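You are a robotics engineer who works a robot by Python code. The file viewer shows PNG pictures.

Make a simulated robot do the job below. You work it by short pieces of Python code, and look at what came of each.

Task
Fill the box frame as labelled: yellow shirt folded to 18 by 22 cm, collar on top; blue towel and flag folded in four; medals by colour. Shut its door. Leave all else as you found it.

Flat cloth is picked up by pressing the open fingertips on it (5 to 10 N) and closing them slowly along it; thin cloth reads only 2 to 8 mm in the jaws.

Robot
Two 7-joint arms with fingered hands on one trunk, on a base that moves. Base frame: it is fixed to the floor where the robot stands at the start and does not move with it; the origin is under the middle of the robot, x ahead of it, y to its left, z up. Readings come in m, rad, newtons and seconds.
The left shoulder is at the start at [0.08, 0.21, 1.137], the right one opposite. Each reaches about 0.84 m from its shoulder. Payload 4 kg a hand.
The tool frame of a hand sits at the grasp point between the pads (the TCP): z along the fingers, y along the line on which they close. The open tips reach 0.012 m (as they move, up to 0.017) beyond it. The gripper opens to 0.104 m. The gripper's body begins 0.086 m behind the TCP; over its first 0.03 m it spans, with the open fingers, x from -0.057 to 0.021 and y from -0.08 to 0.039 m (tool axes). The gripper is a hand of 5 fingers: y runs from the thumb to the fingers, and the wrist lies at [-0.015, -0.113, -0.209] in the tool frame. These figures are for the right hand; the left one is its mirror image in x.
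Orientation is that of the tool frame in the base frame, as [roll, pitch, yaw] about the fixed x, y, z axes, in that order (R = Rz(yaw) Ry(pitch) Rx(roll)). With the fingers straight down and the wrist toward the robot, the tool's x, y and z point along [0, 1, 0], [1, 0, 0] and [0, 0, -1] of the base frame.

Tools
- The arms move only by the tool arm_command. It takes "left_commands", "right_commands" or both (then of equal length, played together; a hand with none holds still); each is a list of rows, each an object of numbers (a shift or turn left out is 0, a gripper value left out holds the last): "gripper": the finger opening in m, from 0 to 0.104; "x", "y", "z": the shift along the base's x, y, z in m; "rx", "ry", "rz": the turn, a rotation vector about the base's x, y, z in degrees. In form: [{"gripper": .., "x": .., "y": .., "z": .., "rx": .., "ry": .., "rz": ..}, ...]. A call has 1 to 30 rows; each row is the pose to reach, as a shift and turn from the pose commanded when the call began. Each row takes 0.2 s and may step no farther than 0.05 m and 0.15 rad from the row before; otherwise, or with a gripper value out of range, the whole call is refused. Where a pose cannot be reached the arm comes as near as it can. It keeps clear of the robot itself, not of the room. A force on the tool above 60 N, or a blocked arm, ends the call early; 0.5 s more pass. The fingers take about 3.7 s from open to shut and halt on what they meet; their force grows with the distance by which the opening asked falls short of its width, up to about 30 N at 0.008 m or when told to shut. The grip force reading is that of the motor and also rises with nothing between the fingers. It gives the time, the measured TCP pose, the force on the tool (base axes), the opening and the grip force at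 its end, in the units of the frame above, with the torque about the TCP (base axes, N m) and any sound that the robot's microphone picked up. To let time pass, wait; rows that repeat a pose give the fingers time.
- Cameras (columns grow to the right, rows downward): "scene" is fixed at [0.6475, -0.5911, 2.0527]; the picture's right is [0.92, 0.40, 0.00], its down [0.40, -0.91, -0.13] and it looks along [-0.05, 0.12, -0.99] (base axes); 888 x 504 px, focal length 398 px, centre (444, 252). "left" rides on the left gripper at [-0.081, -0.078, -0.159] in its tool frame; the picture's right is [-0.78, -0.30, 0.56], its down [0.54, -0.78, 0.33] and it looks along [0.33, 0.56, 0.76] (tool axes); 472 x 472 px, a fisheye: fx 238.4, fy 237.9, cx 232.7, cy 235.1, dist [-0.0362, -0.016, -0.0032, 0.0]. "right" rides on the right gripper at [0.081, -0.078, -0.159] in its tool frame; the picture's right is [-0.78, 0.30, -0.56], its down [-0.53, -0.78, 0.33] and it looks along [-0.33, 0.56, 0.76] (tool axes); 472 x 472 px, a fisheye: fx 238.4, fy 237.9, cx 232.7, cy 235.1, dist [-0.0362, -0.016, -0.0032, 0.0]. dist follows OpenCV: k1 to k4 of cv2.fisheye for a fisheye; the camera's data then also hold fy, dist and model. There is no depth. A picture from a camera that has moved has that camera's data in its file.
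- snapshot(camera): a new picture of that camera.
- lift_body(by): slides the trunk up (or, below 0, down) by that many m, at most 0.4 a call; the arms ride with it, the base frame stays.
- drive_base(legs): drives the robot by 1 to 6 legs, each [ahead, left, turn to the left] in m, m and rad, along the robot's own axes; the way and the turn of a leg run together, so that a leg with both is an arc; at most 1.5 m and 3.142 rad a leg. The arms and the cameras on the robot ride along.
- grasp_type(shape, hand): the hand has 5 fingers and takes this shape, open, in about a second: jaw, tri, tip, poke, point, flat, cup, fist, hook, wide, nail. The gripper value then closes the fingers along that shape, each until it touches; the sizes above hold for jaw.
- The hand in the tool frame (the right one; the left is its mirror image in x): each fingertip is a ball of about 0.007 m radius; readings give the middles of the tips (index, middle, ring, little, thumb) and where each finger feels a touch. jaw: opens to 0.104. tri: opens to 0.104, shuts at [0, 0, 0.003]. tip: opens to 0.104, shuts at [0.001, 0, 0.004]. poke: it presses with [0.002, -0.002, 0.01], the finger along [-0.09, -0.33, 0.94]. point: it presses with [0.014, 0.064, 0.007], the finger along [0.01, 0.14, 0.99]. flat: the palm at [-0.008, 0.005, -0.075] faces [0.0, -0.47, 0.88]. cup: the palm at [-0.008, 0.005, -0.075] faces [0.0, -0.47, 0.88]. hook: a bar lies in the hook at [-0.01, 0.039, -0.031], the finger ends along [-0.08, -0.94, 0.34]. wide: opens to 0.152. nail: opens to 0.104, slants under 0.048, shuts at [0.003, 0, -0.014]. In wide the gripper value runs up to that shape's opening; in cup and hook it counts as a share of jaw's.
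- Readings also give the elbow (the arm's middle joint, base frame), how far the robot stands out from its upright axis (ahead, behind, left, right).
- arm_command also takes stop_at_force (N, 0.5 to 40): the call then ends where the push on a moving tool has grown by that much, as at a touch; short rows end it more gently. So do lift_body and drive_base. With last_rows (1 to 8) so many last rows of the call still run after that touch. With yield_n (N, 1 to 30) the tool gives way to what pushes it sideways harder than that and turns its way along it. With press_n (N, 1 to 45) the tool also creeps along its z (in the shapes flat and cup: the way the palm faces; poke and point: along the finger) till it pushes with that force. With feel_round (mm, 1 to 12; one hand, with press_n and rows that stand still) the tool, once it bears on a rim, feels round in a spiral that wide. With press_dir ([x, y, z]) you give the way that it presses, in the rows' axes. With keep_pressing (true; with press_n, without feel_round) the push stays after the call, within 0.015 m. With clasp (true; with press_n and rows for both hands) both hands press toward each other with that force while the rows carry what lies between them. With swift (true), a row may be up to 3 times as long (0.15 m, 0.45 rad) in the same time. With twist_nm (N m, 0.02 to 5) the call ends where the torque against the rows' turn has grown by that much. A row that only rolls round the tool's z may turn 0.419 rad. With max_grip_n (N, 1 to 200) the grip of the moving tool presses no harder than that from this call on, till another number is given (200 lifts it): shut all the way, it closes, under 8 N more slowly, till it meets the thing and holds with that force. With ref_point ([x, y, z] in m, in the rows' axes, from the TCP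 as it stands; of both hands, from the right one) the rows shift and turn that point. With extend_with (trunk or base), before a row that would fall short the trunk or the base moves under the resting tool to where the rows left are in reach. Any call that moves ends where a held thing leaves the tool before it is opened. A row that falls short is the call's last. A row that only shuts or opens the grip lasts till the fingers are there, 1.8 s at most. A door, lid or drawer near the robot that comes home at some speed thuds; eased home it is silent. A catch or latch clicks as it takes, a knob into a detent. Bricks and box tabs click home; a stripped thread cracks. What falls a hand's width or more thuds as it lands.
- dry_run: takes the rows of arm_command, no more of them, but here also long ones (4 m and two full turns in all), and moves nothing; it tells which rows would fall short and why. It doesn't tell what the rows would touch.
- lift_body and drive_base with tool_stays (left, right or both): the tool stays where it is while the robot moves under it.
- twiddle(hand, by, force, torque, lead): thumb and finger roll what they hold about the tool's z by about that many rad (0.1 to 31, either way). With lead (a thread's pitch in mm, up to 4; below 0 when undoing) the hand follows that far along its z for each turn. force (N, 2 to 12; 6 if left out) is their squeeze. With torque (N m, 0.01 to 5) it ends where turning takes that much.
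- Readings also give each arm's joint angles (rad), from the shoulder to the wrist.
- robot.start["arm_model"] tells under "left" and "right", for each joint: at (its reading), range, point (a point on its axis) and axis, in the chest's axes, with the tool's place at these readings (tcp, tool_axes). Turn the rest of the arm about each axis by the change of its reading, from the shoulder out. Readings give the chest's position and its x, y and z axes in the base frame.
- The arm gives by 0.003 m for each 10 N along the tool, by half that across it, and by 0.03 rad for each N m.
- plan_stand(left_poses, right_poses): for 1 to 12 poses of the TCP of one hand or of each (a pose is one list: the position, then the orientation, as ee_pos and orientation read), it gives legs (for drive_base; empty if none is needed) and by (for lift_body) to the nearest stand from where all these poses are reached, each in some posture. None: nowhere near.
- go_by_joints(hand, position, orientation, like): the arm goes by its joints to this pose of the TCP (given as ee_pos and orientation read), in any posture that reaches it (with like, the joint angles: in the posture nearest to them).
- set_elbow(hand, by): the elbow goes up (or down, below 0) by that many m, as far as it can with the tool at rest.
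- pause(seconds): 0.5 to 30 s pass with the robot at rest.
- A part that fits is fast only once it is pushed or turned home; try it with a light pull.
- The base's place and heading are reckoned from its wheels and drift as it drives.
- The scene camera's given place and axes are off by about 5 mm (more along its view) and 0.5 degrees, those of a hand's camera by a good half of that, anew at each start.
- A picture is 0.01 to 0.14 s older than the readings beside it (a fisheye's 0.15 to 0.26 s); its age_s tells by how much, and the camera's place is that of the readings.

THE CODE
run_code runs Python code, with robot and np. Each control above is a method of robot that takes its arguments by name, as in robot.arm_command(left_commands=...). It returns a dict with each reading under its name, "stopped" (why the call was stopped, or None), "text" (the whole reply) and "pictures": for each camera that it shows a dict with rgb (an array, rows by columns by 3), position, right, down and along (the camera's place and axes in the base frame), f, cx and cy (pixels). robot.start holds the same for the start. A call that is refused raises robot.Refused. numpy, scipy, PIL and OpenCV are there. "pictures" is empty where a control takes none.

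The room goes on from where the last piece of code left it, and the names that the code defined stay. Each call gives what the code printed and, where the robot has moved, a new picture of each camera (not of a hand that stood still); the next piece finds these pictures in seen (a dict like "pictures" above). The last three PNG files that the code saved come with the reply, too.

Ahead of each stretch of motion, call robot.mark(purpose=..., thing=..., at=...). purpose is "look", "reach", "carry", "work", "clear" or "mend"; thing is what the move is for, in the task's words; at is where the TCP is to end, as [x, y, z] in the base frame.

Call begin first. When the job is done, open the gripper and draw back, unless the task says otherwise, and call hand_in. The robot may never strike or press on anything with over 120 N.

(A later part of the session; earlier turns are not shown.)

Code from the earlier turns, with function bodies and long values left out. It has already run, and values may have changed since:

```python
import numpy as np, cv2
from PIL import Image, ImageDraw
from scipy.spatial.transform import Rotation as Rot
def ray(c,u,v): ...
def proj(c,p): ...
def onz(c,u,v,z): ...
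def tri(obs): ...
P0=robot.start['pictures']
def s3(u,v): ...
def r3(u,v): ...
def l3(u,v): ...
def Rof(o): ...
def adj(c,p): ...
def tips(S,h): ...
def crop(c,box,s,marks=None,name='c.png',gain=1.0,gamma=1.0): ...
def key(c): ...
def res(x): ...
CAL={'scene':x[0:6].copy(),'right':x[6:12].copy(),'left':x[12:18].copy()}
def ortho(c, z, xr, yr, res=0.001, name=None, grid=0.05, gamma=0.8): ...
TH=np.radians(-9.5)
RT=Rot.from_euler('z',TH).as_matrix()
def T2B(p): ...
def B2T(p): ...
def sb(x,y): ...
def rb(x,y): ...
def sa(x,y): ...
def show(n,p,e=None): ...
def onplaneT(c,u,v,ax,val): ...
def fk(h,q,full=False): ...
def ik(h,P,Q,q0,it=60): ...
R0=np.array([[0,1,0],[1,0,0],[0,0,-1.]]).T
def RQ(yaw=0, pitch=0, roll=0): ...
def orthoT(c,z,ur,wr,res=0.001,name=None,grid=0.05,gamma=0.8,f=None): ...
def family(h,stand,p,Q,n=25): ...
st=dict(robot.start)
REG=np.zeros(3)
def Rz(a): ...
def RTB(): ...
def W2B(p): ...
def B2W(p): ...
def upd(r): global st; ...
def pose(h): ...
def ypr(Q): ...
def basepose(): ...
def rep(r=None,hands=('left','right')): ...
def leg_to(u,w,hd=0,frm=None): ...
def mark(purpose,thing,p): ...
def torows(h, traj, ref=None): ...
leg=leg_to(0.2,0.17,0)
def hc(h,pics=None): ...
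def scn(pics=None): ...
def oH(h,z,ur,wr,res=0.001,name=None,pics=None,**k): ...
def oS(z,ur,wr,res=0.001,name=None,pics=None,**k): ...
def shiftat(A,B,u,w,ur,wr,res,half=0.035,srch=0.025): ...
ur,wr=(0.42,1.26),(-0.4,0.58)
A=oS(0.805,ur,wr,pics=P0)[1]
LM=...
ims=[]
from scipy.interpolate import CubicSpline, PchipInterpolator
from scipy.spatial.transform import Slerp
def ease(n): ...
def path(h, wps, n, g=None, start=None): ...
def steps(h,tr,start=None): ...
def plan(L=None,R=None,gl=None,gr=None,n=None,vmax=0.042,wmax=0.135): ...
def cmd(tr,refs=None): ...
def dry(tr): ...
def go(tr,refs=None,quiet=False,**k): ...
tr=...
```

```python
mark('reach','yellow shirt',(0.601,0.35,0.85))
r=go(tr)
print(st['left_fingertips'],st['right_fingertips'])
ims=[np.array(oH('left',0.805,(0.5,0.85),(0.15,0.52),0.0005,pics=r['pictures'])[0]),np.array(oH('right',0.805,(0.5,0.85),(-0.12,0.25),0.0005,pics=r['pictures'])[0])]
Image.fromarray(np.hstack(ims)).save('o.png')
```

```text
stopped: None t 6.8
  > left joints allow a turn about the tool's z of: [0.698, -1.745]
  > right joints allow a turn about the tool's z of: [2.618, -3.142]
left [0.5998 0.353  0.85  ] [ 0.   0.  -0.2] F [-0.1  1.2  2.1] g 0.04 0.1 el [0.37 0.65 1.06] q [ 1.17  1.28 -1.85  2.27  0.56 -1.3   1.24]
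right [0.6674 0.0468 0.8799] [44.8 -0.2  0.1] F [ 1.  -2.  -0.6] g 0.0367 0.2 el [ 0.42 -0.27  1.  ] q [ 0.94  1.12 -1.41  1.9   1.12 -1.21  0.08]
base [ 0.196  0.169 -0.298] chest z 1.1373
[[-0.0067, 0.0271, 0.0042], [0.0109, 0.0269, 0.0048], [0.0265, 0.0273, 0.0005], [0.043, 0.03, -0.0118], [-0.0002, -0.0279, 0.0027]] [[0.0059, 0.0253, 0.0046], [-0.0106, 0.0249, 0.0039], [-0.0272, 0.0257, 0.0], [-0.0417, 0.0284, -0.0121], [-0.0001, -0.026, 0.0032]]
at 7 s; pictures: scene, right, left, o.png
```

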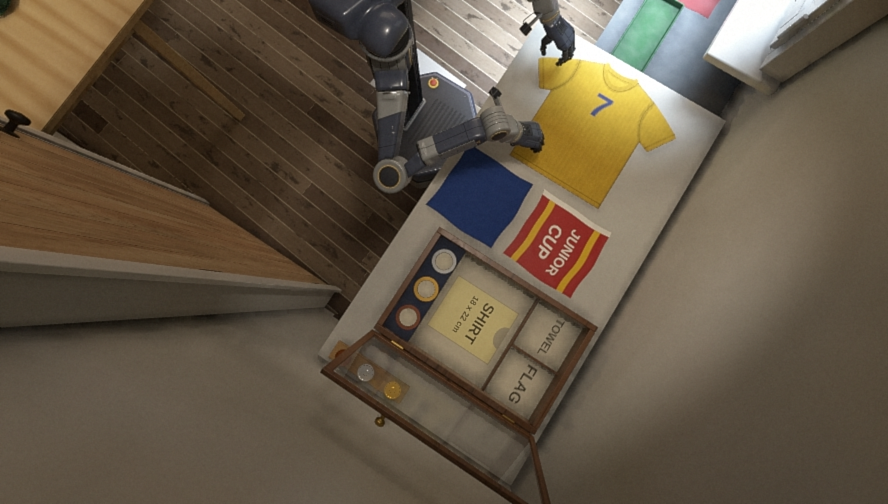

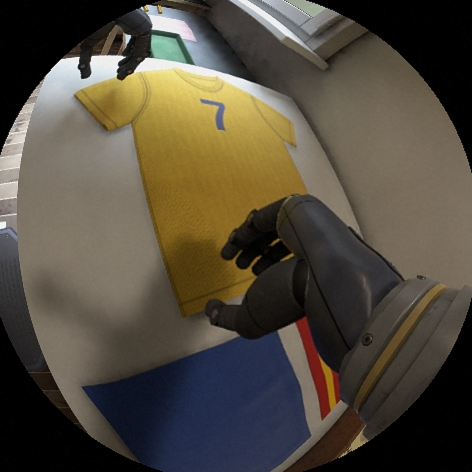

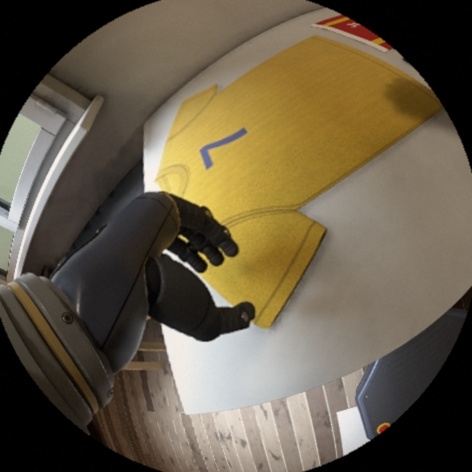

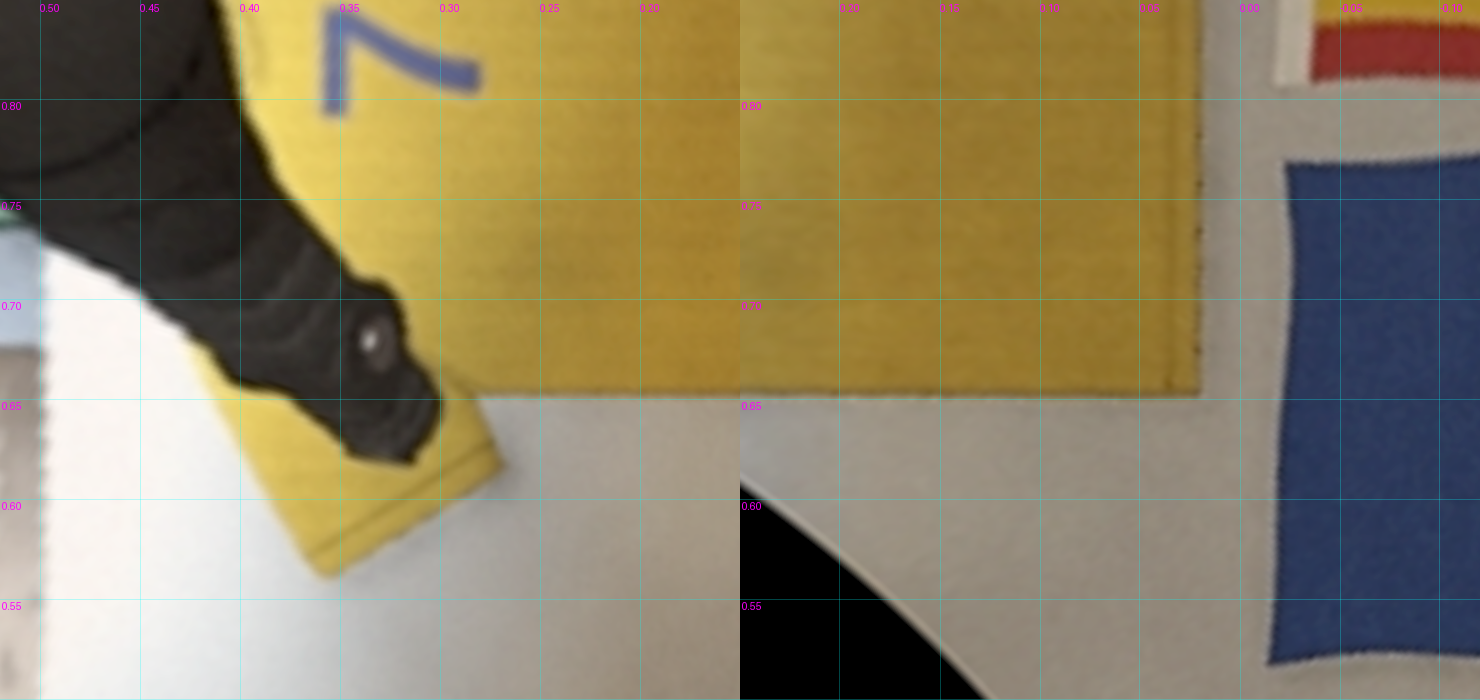

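```python
def line(h,p,n,Q=None,g=None):
    p0,Q0=pose(h);Q=Q0 if Q is None else Q;sl=Slerp([0,1],Rot.from_matrix([Q0,Q]))
    return [(p0+(np.array(p)-p0)*(i+1)/n,sl((i+1)/n).as_matrix(),g) for i in range(n)]
mark('reach','yellow shirt',(0.6,0.351,0.817))
r=go({'left':line('left',(0.6,0.351,0.806),9,RQ())},stop_at_force=5)
print([ (k,v) for k,v in r.items() if 'touch' in k or 'feel' in k])
```

```text
stopped: stopped in row 9 (left hand): the force on the tool changed by as much as was asked; the commanded pose now lies on the row's line, as far along as the tool got t 9.2
  > left joints allow a turn about the tool's z of: [0.698, -1.745]
  > stopped in row 9 (left hand): the force on the tool changed by as much as was asked; the commanded pose now lies on the row's line, as far along as the tool got
left [0.6006 0.3506 0.8136] [ 0.   0.  -0.2] F [ 1.7 -0.4  3.2] g 0.0403 0.0 el [0.37 0.65 1.04] q [ 1.18  1.21 -1.98  2.22  0.42 -1.23  1.27]
base [ 0.196  0.169 -0.298] chest z 1.1373
[]
at 9 s; pictures: scene, left
```

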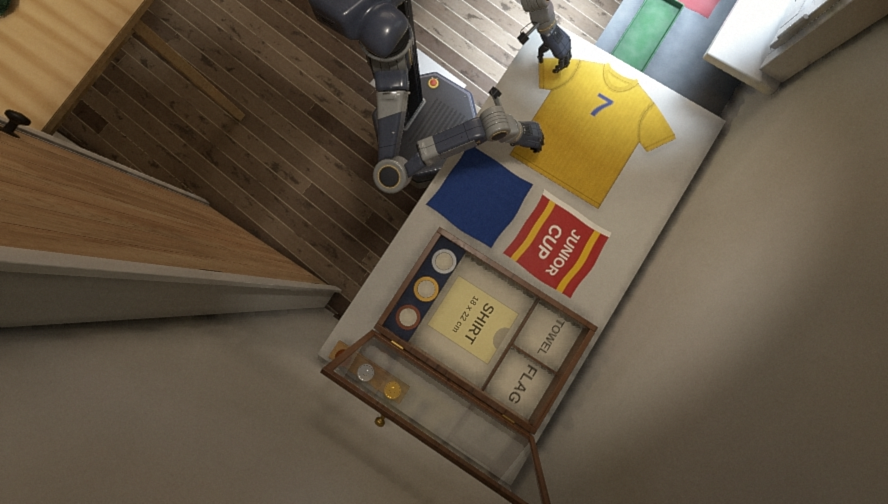

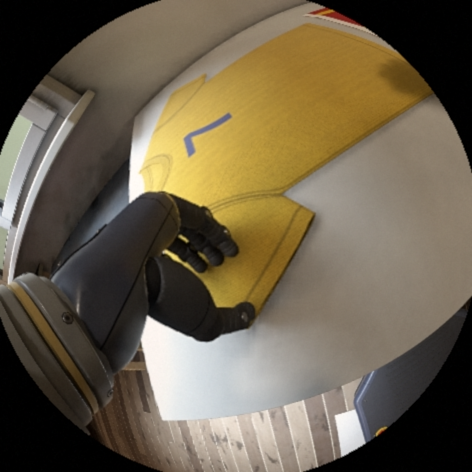

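```python
def pinch_traj(h,stay=1,pre=3,dg=0.004,gend=0.0,post=2,frac=1.0):
    # stay=+1: the fingers stand and the thumb slides; -1: the thumb stands; 0: both slide
    p0,Q=pose(h);g0=st[h+'_grip_width'];n=int(np.ceil((g0-gend)/dg-0.25));tr=[(p0,Q,None)]*pre
    for i in range(n):
        g=g0+(gend-g0)*(i+1)/n
        y=Q[:,1].copy();y[2]=0
        tr.append((p0+stay*frac*y*(g0-max(g,0.004))/2,Q,max(g,0.0)))
    return tr+[tr[-1]]*post
mark('work','yellow shirt',(0.618,0.351,0.813))
r=go({'left':pinch_traj('left',1)},press_n=8)
print(r['text'])
sr=robot.snapshot(camera='right')['pictures']
a=crop(r['pictures']['left'],(150,170,350,370),4,None,None,gamma=0.7);b=crop(sr['right'],(50,10,183,143),6,None,None,gamma=0.7).resize((800,800))
Image.fromarray(np.hstack([np.array(a),np.array(b)])).save('o.png')
```

```text
stopped: None t 12.8
  > left joints allow a turn about the tool's z of: [0.698, -0.873]
left [0.6176 0.3492 0.8123] [-0.3  0.2  0.1] F [ 0.1 -4.3  9.5] g 0.0031 30.6 el [0.38 0.65 1.04] q [ 1.14  1.21 -1.94  2.16  0.45 -1.22  1.24]
base [ 0.196  0.169 -0.298] chest z 1.1374
clock: 12.8
left_ee_pos: [0.6668, 0.2425, 0.8123]
left_orientation: [3.138, -0.002, 1.4]
left_contact_force: [-0.6, -4.3, 9.5]
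left_mean force: [-0.45, -2.62, 8.86]
left_ft_torque: [0.65, 0.02, -0.02]
left_grip_width: 0.0031
left_gripper_force: 30.6
left_shape: jaw
left_fingertips: [[-0.0038, 0.0075, 0.0028], [0.012, 0.0071, 0.0029], [0.0273, 0.0034, 0.0009], [0.0423, 0.0056, -0.012], [0.0037, -0.0021, 0.0]]
left_joint angles: [1.14, 1.21, -1.939, 2.157, 0.452, -1.22, 1.243]
left_elbow: [0.48, 0.574, 1.038]
right_ee_pos: [0.6648, -0.0641, 0.8801]
right_orientation: [-3.138, -0.002, 2.187]
right_contact_force: [0.6, -2.0, -0.6]
right_mean force: [0.82, -2.28, -0.49]
right_ft_torque: [0.31, 0.14, 0.12]
right_grip_width: 0.0367
right_gripper_force: 0.1
right_shape: jaw
right_fingertips: [[0.0059, 0.0253, 0.0046], [-0.0106, 0.0249, 0.0039], [-0.0272, 0.0257, 0.0], [-0.0417, 0.0284, -0.0121], [-0.0001, -0.026, 0.0032]]
right_joint angles: [0.942, 1.115, -1.412, 1.902, 1.115, -1.211, 0.084]
right_elbow: [0.368, -0.333, 1.002]
left joints allow a turn about the tool's z of: [0.698, -0.873]
trunk travel left (down, up): [-0.512, 0.328]
robot x, y, heading: [0.2212, 0.1348, -0.171]
stands out: [0.54, 0.27, 0.54, 0.52]
chest position: [0.2289, 0.1287, 1.1374]
chest axes: [[0.9862, -0.1653, -0.0065], [0.1653, 0.9862, 0.0054], [0.0055, -0.0064, 1.0]]
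Traceback (most recent call last):
  File "code14", line 14, in <module>
    a=crop(r['pictures']['left'],(150,170,350,370),4,None,None,gamma=0.7);b=crop(sr['right'],(50,10,183,143),6,None,None,gamma=0.7).resize((800,800))
           ~~~~~~~~~~~~~^^^^^^^^
KeyError: 'left'
at 13 s; pictures: scene, left
```

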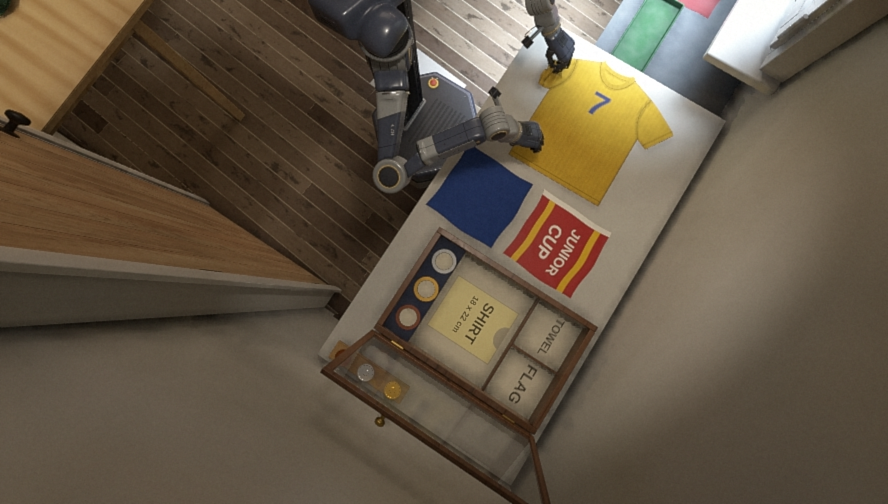

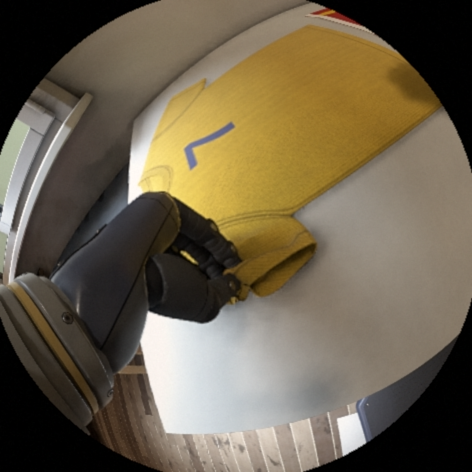

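```python
def snap(*cs):
    out={}
    for c in cs or('scene','left','right'): out.update(robot.snapshot(camera=c)['pictures'])
    return out
PP=snap()
a=crop(PP['left'],(150,170,350,370),4,None,None,gamma=0.7);b=crop(PP['right'],(50,10,183,143),6,None,None,gamma=0.7).resize((800,800))
Image.fromarray(np.hstack([np.array(a),np.array(b)])).save('a.png')
ims=[np.array(oS(0.805,(0.5,1.12),(-0.05,0.52),0.0008,pics=PP)[0]),np.array(oH('right',0.805,(0.5,1.12),(-0.05,0.52),0.0008,pics=PP)[0])]
Image.fromarray(np.hstack(ims)).save('o.png')
```

```text
at 13 s; pictures: a.png, o.png
```

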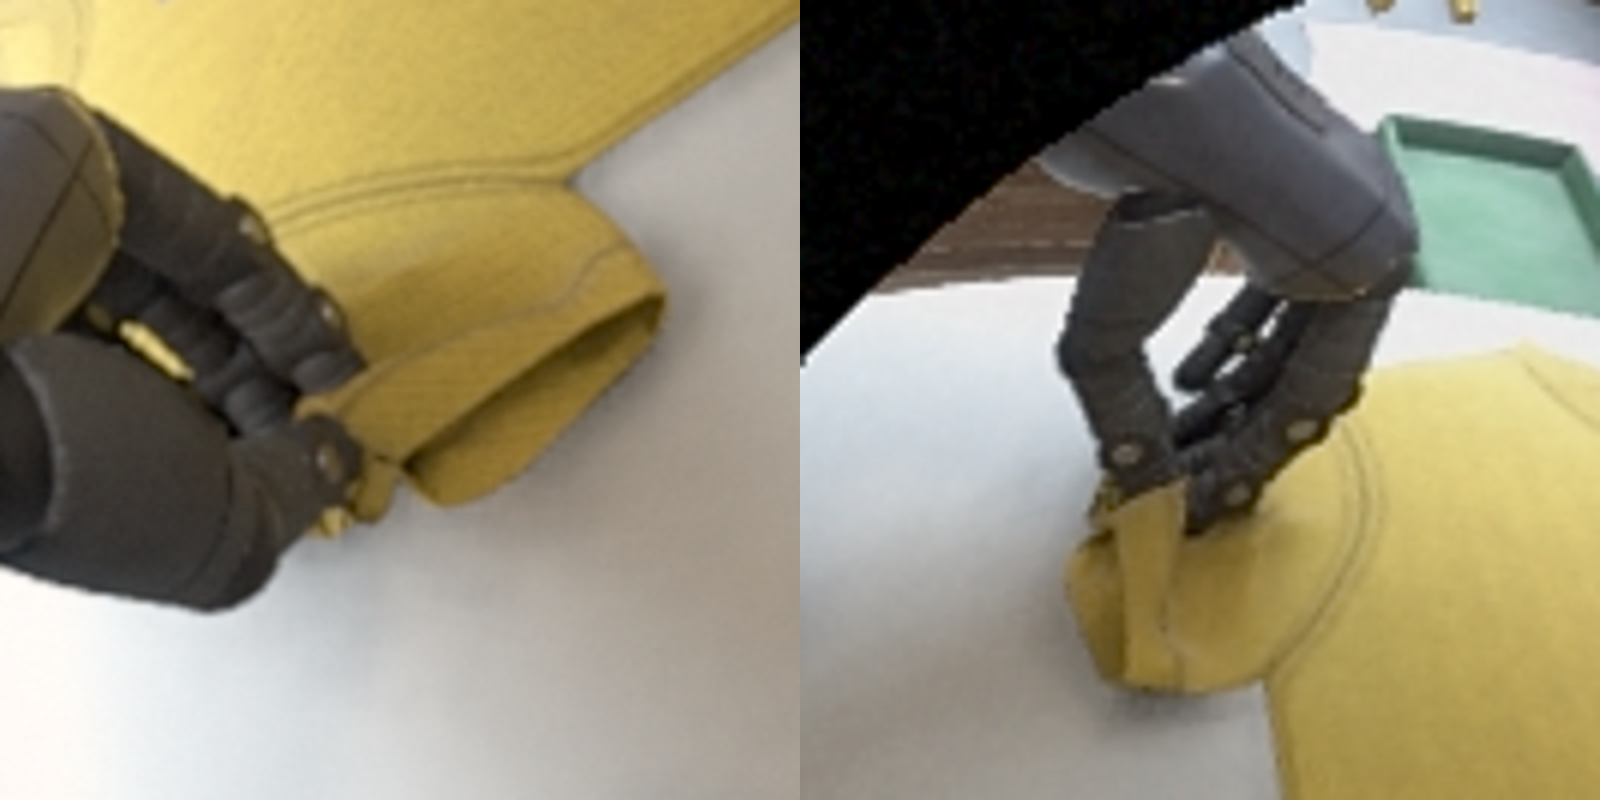

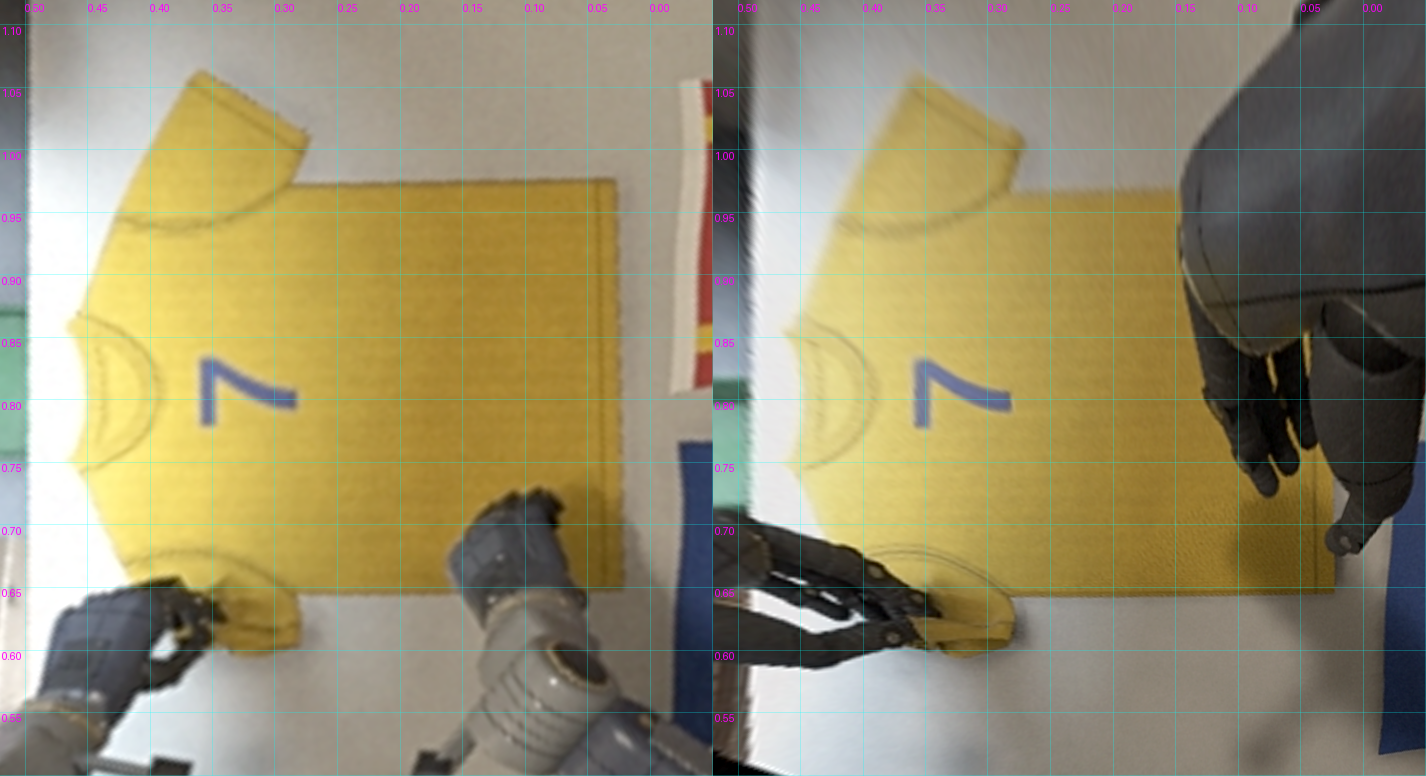

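```python
def avgsnap(c,n=4):
    ps=[robot.snapshot(camera=c)['pictures'][c] for _ in range(n)]
    p=dict(ps[0]);p['rgb']=np.mean([q['rgb'].astype(float) for q in ps],0).round().astype(np.uint8);return p
pr=avgsnap('right');pl=avgsnap('left')
a=crop(pr,(160,55,260,140),8,None,None,gamma=1.6);b=crop(pl,(125,120,225,205),8,None,None,gamma=1.6)
Image.fromarray(np.hstack([np.array(a),np.array(b)])).save('a.png')
crop(avgsnap('scene'),(585,45,660,125),10,None,'b.png',gamma=1.6);
```

```text
at 13 s; pictures: a.png, b.png
```

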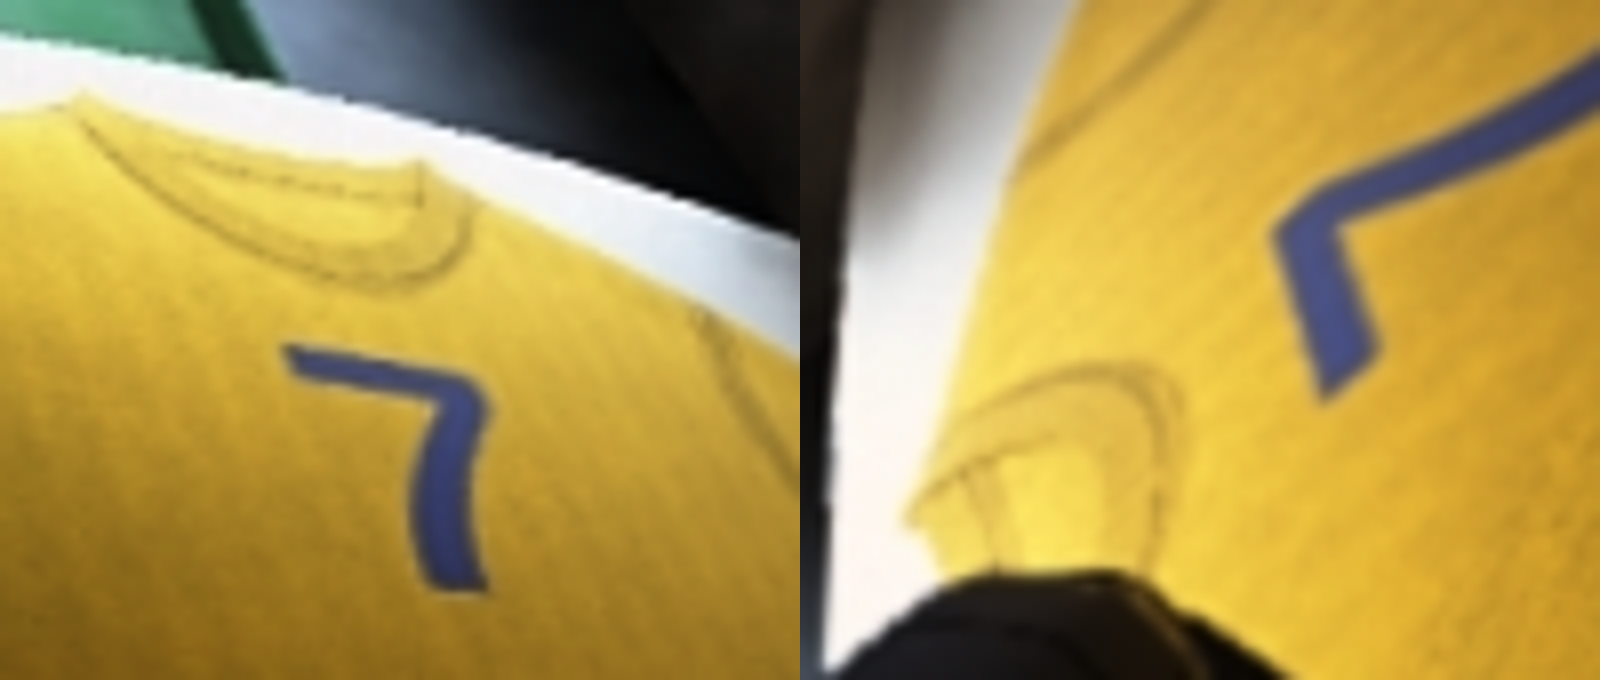

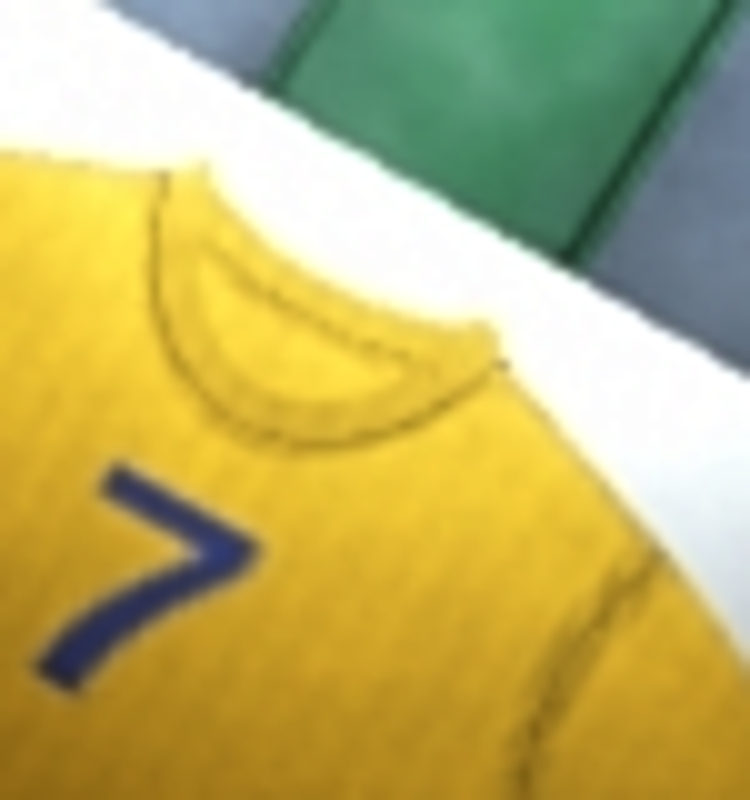

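```python
mark('reach','yellow shirt',(0.667,0.051,0.816))
tr=plan(R=[((0.667,0.051,0.84),RQ(59)),((0.667,0.051,0.8155),RQ(60))],gr=0.031,n=6)
go(tr)
mark('work','yellow shirt',(0.674,0.063,0.813))
r=go({'right':pinch_traj('right',1,pre=4)},press_n=7)
print(st['right_fingertips'])
PP=snap()
crop(PP['right'],(130,170,330,370),4,None,'a.png',gamma=0.7);
```

```text
stopped: None t 14.5
  > right joints allow a turn about the tool's z of: [1.745, -2.793]
right [0.6671 0.0511 0.8152] [60.1  0.2  0. ] F [ 1.7 -1.   0.1] g 0.0299 0.2 el [ 0.41 -0.26  0.98] q [ 0.96  1.01 -1.52  1.74  1.24 -1.09 -0.37]
base [ 0.196  0.169 -0.298] chest z 1.1377
stopped: None t 17.8
  > right joints allow a turn about the tool's z of: [1.92, -2.793]
right [0.6739 0.0623 0.812 ] [60.   0.7 -0.1] F [ 1.2 -2.3  8.5] g 0.0047 30.2 el [ 0.41 -0.25  0.98] q [ 0.92  1.   -1.51  1.71  1.22 -1.07 -0.36]
base [ 0.196  0.17  -0.298] chest z 1.1377
[[0.0066, 0.0096, 0.0047], [-0.0113, 0.0094, 0.0029], [-0.0268, 0.0046, -0.0002], [-0.043, 0.0076, -0.0123], [-0.0013, 0.0011, -0.0004]]
at 18 s; pictures: scene, right, a.png
```

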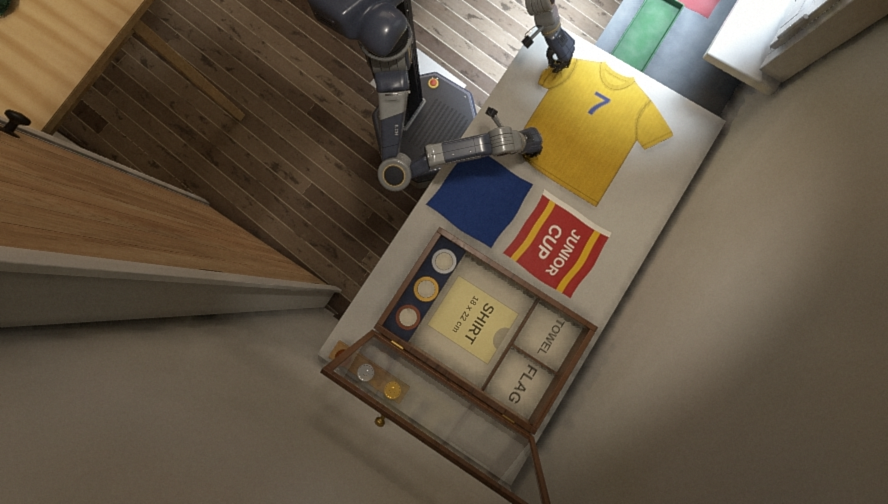

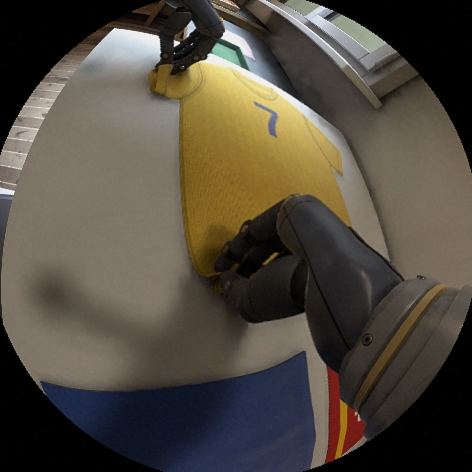

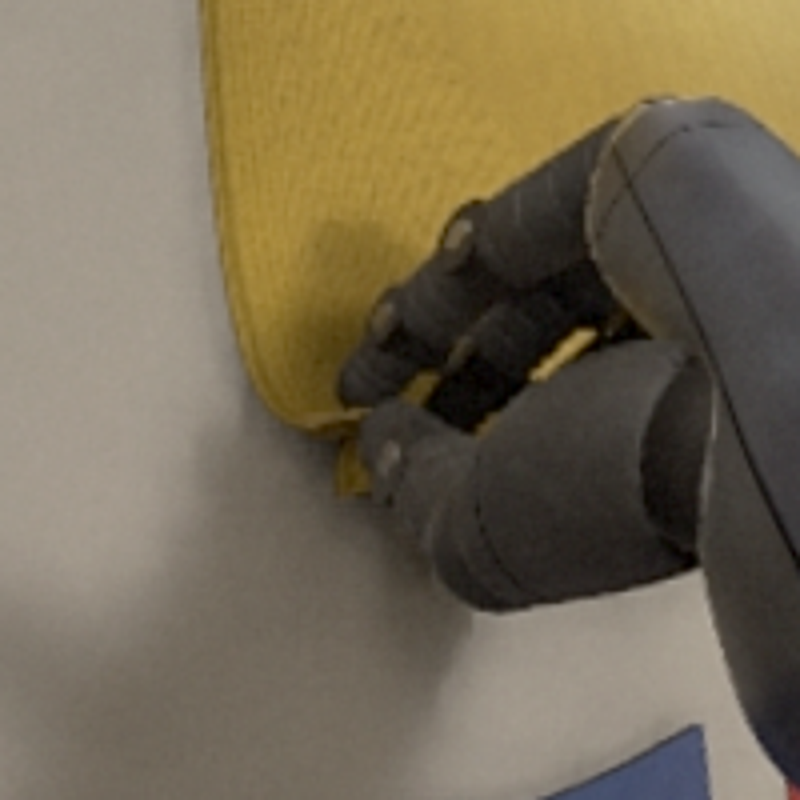

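```python
def Ry(a): return Rot.from_euler('y',-a,degrees=True).as_matrix()   # a>0: fingers tip forward (+u)
L=[((0.622,0.348,0.88),RQ()),((0.615,0.348,1.05),Ry(14)@RQ()),((0.545,0.348,1.285),Ry(35)@RQ())]
R=[((0.668,0.064,0.85),RQ(60)),((0.625,0.065,0.997),Ry(14)@RQ(58)),((0.545,0.065,1.23),Ry(35)@RQ(55))]
tr=plan(L=L,R=R,vmax=0.034)
dry(tr)
for a,b in zip(tr['left'],tr['right']): print(a[0],b[0],round(np.linalg.norm(a[0]-b[0]),3))
```

```text
dry: 19 left hand would fall short: row 14, 15, 16, 17, 18, 19 (row 14: the arm would meet the robot's body; short by 0.008 m and 0.017 rad; no clear posture reaches the last pose from here; it does with the base -0.071 m ahead and 0.071 to the left; it does with the tool turned by [0.419, -0.07, 0.297] rad about the base axes; with extend_with the robot looks for a place from which the rows are in reach)
left fingertips at the last pose, as now bent (base frame): [[0.603, 0.247, 1.282], [0.605, 0.264, 1.282], [0.601, 0.28, 1.282], [0.599, 0.296, 1.293], [0.594, 0.255, 1.279]]
right fingertips at the last pose, as now bent (base frame): [[0.552, -0.014, 1.222], [0.561, -0.027, 1.231], [0.565, -0.041, 1.24], [0.57, -0.048, 1.258], [0.548, -0.025, 1.227]]
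[0.6188 0.3498 0.8261] [0.6723 0.0629 0.8239] 0.292
[0.6203 0.349  0.8429] [0.67   0.0637 0.839 ] 0.29
[0.6216 0.3482 0.863 ] [0.6666 0.0641 0.857 ] 0.288
[0.622  0.348  0.8864] [0.6619 0.0643 0.8776] 0.287
[0.6217 0.348  0.9127] [0.6557 0.0646 0.9006] 0.286
[0.6209 0.348  0.9416] [0.6481 0.0648 0.9256] 0.285
[0.6196 0.348  0.9725] [0.6396 0.0649 0.9522] 0.285
[0.6179 0.348  1.0047] [0.6304 0.065  0.9801] 0.284
[0.6159 0.348  1.0374] [0.6213 0.065  1.0086] 0.285
[0.6131 0.348  1.0701] [0.6121 0.065  1.0375] 0.285
[0.6081 0.348  1.1023] [0.6028 0.065  1.066 ] 0.285
[0.6012 0.348  1.1334] [0.5935 0.065  1.0936] 0.286
[0.5929 0.348  1.163 ] [0.5845 0.065  1.12  ] 0.286
[0.5838 0.348  1.1905] [0.576  0.065  1.1446] 0.287
[0.5746 0.348  1.2156] [0.568  0.065  1.1671] 0.287
[0.5657 0.348  1.2377] [0.5608 0.065  1.1871] 0.288
[0.5576 0.348  1.2568] [0.5545 0.065  1.2044] 0.288
[0.5506 0.348  1.2726] [0.5492 0.065  1.2187] 0.288
[0.545 0.348 1.285] [0.545 0.065 1.23 ] 0.288
at 18 s; pictures: scene
```

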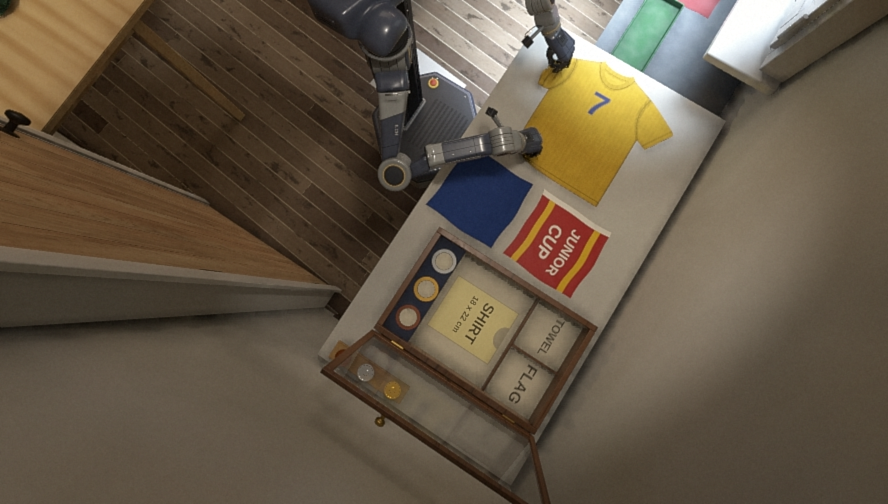

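```python
for uh,yl,pt in [(0.57,-30,25),(0.57,-20,20),(0.59,-20,25),(0.57,-40,25)]:
    L=[((0.622,0.348,0.88),RQ()),((0.62,0.348,1.05),Ry(pt*.4)@RQ(yl*.45)),((uh,0.348,1.285),Ry(pt)@RQ(yl))]
    R=[((0.668,0.064,0.85),RQ(60)),((0.628,0.065,0.997),Ry(pt*.4)@RQ(58)),((uh,0.065,1.23),Ry(pt)@RQ(55))]
    tr=plan(L=L,R=R,vmax=0.034)
    print(uh,yl,pt,robot.dry_run(**cmd(tr))['text'].split('\nleft fingertips')[0])
```

```text
0.57 -30 25 left hand would fall short: row 17, 18, 19 (row 17: the arm would meet the robot's body; short by 0.01 m and 0.017 rad; the last pose is in reach with the trunk moved by 0.05 m; with extend_with the robot looks for a place from which the rows are in reach)
0.57 -20 20 left hand would fall short: row 16, 17, 18, 19 (row 16: the arm would meet the robot's body; short by 0.01 m and 0.017 rad; the last pose is in reach with the trunk moved by 0.1 m; with extend_with the robot looks for a place from which the rows are in reach)
0.59 -20 25 left hand would fall short: row 16, 17, 18, 19 (row 16: the arm would meet the robot's body; short by 0.023 m and 0.035 rad; the last pose is in reach with the trunk moved by 0.05 m; with extend_with the robot looks for a place from which the rows are in reach)
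0.57 -40 25 left hand would fall short: row 19 (row 19: the arm would meet the robot's body; short by 0.013 m and 0.017 rad; the last pose is in reach with the trunk moved by 0.05 m; with extend_with the robot looks for a place from which the rows are in reach)
at 18 s; pictures: scene
```

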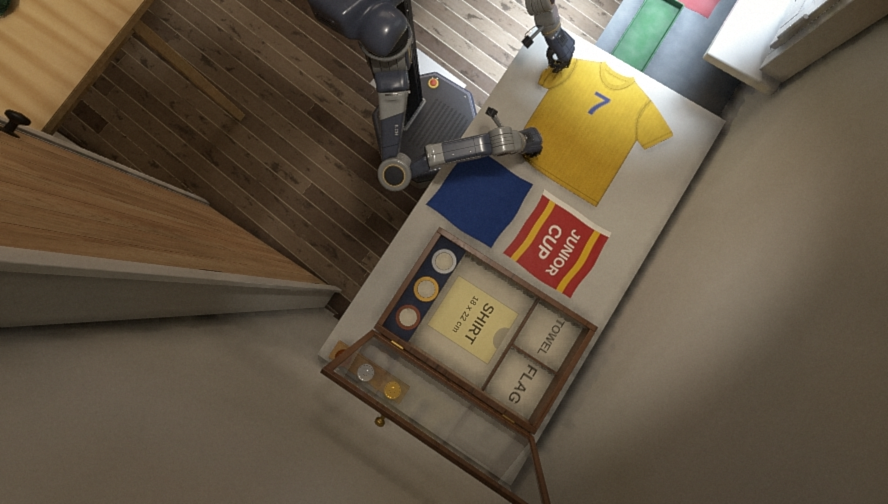

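```python
uh=0.56;pt=18;yl=-20
L=[((0.622,0.348,0.88),RQ()),((0.61,0.348,1.0),Ry(pt*.4)@RQ(yl*.45)),((uh,0.348,1.15),Ry(pt)@RQ(yl))]
R=[((0.668,0.064,0.85),RQ(60)),((0.625,0.065,0.955),Ry(pt*.4)@RQ(58)),((uh,0.065,1.095),Ry(pt)@RQ(55))]
tr=plan(L=L,R=R,vmax=0.03)
d=robot.dry_run(**cmd(tr))['text'];print(d.split('\nleft fingertips')[0])
if d.startswith('every'):
    mark('work','yellow shirt',(uh,0.348,1.285))
    r=go(tr)
    Pmid=snap()
    Image.fromarray(np.hstack([Pmid['left']['rgb'],Pmid['right']['rgb']])).save('a.png')
    if r['stopped'] is None and st['left_grip_width']>0.001 and st['right_grip_width']>0.001:
        rep(robot.lift_body(by=0.135))
```

```text
every row is in reach
stopped: None t 21.5
  > left joints allow a turn about the tool's z of: [1.92, 0.0]
  > right joints allow a turn about the tool's z of: [0.349, -2.094]
left [0.5606 0.3477 1.146 ] [-20.5  16.6   6. ] F [ 0.2 -1.8  0.4] g 0.0008 29.9 el [0.35 0.67 1.17] q [ 1.28  1.75 -0.56  2.28  1.67 -1.57  0.76]
right [0.5595 0.0645 1.0907] [ 56.3   9.5 -15. ] F [ 1.7 -0.2 -2.8] g 0.0 30.0 el [ 0.44 -0.29  1.13] q [ 0.95  1.6  -0.78  2.28  1.59 -1.48  0.32]
base [ 0.196  0.169 -0.298] chest z 1.1367
at 22 s; pictures: scene, right, left, a.png
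```

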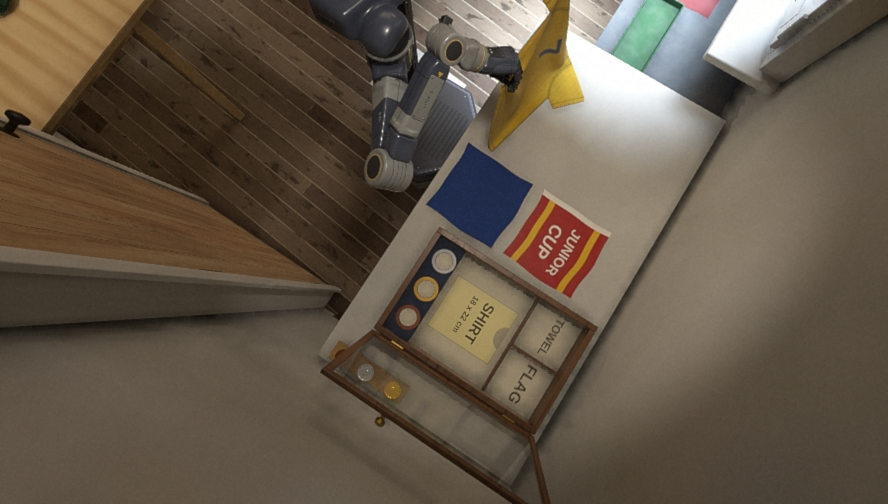

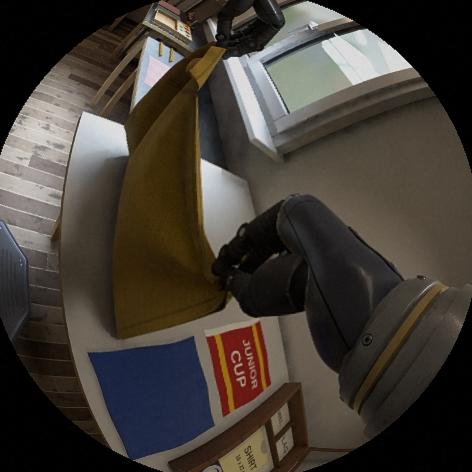

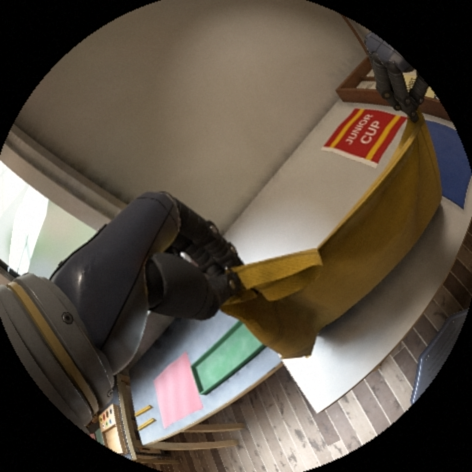

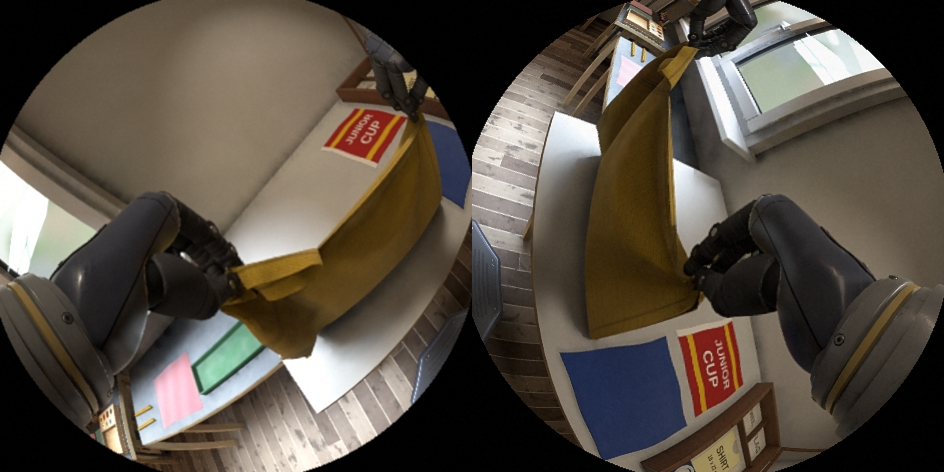

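```python
rep(robot.lift_body(by=0.14))
PP=snap()
crop(PP['scene'],(430,0,650,180),5,None,'a.png',gamma=0.7)
Image.fromarray(np.hstack([np.array(crop(PP[h],(0,0,472,472),2,None,None,gamma=0.6)) for h in('left','right')])).save('b.png')
```

```text
stopped: None t 24.6
left [0.5613 0.3479 1.2853] [-20.5  16.6   5.9] F [-0.3 -1.3  1.3] g 0.0008 29.4 el [0.35 0.67 1.31] q [ 1.29  1.75 -0.56  2.29  1.67 -1.57  0.76]
right [0.5599 0.0648 1.2296] [ 56.3   9.5 -14.9] F [ 1.  -0.6 -0.5] g 0.0 29.5 el [ 0.44 -0.29  1.27] q [ 0.95  1.6  -0.78  2.29  1.59 -1.48  0.33]
base [ 0.196  0.169 -0.298] chest z 1.2771
at 25 s; pictures: scene, right, left, a.png, b.png
```

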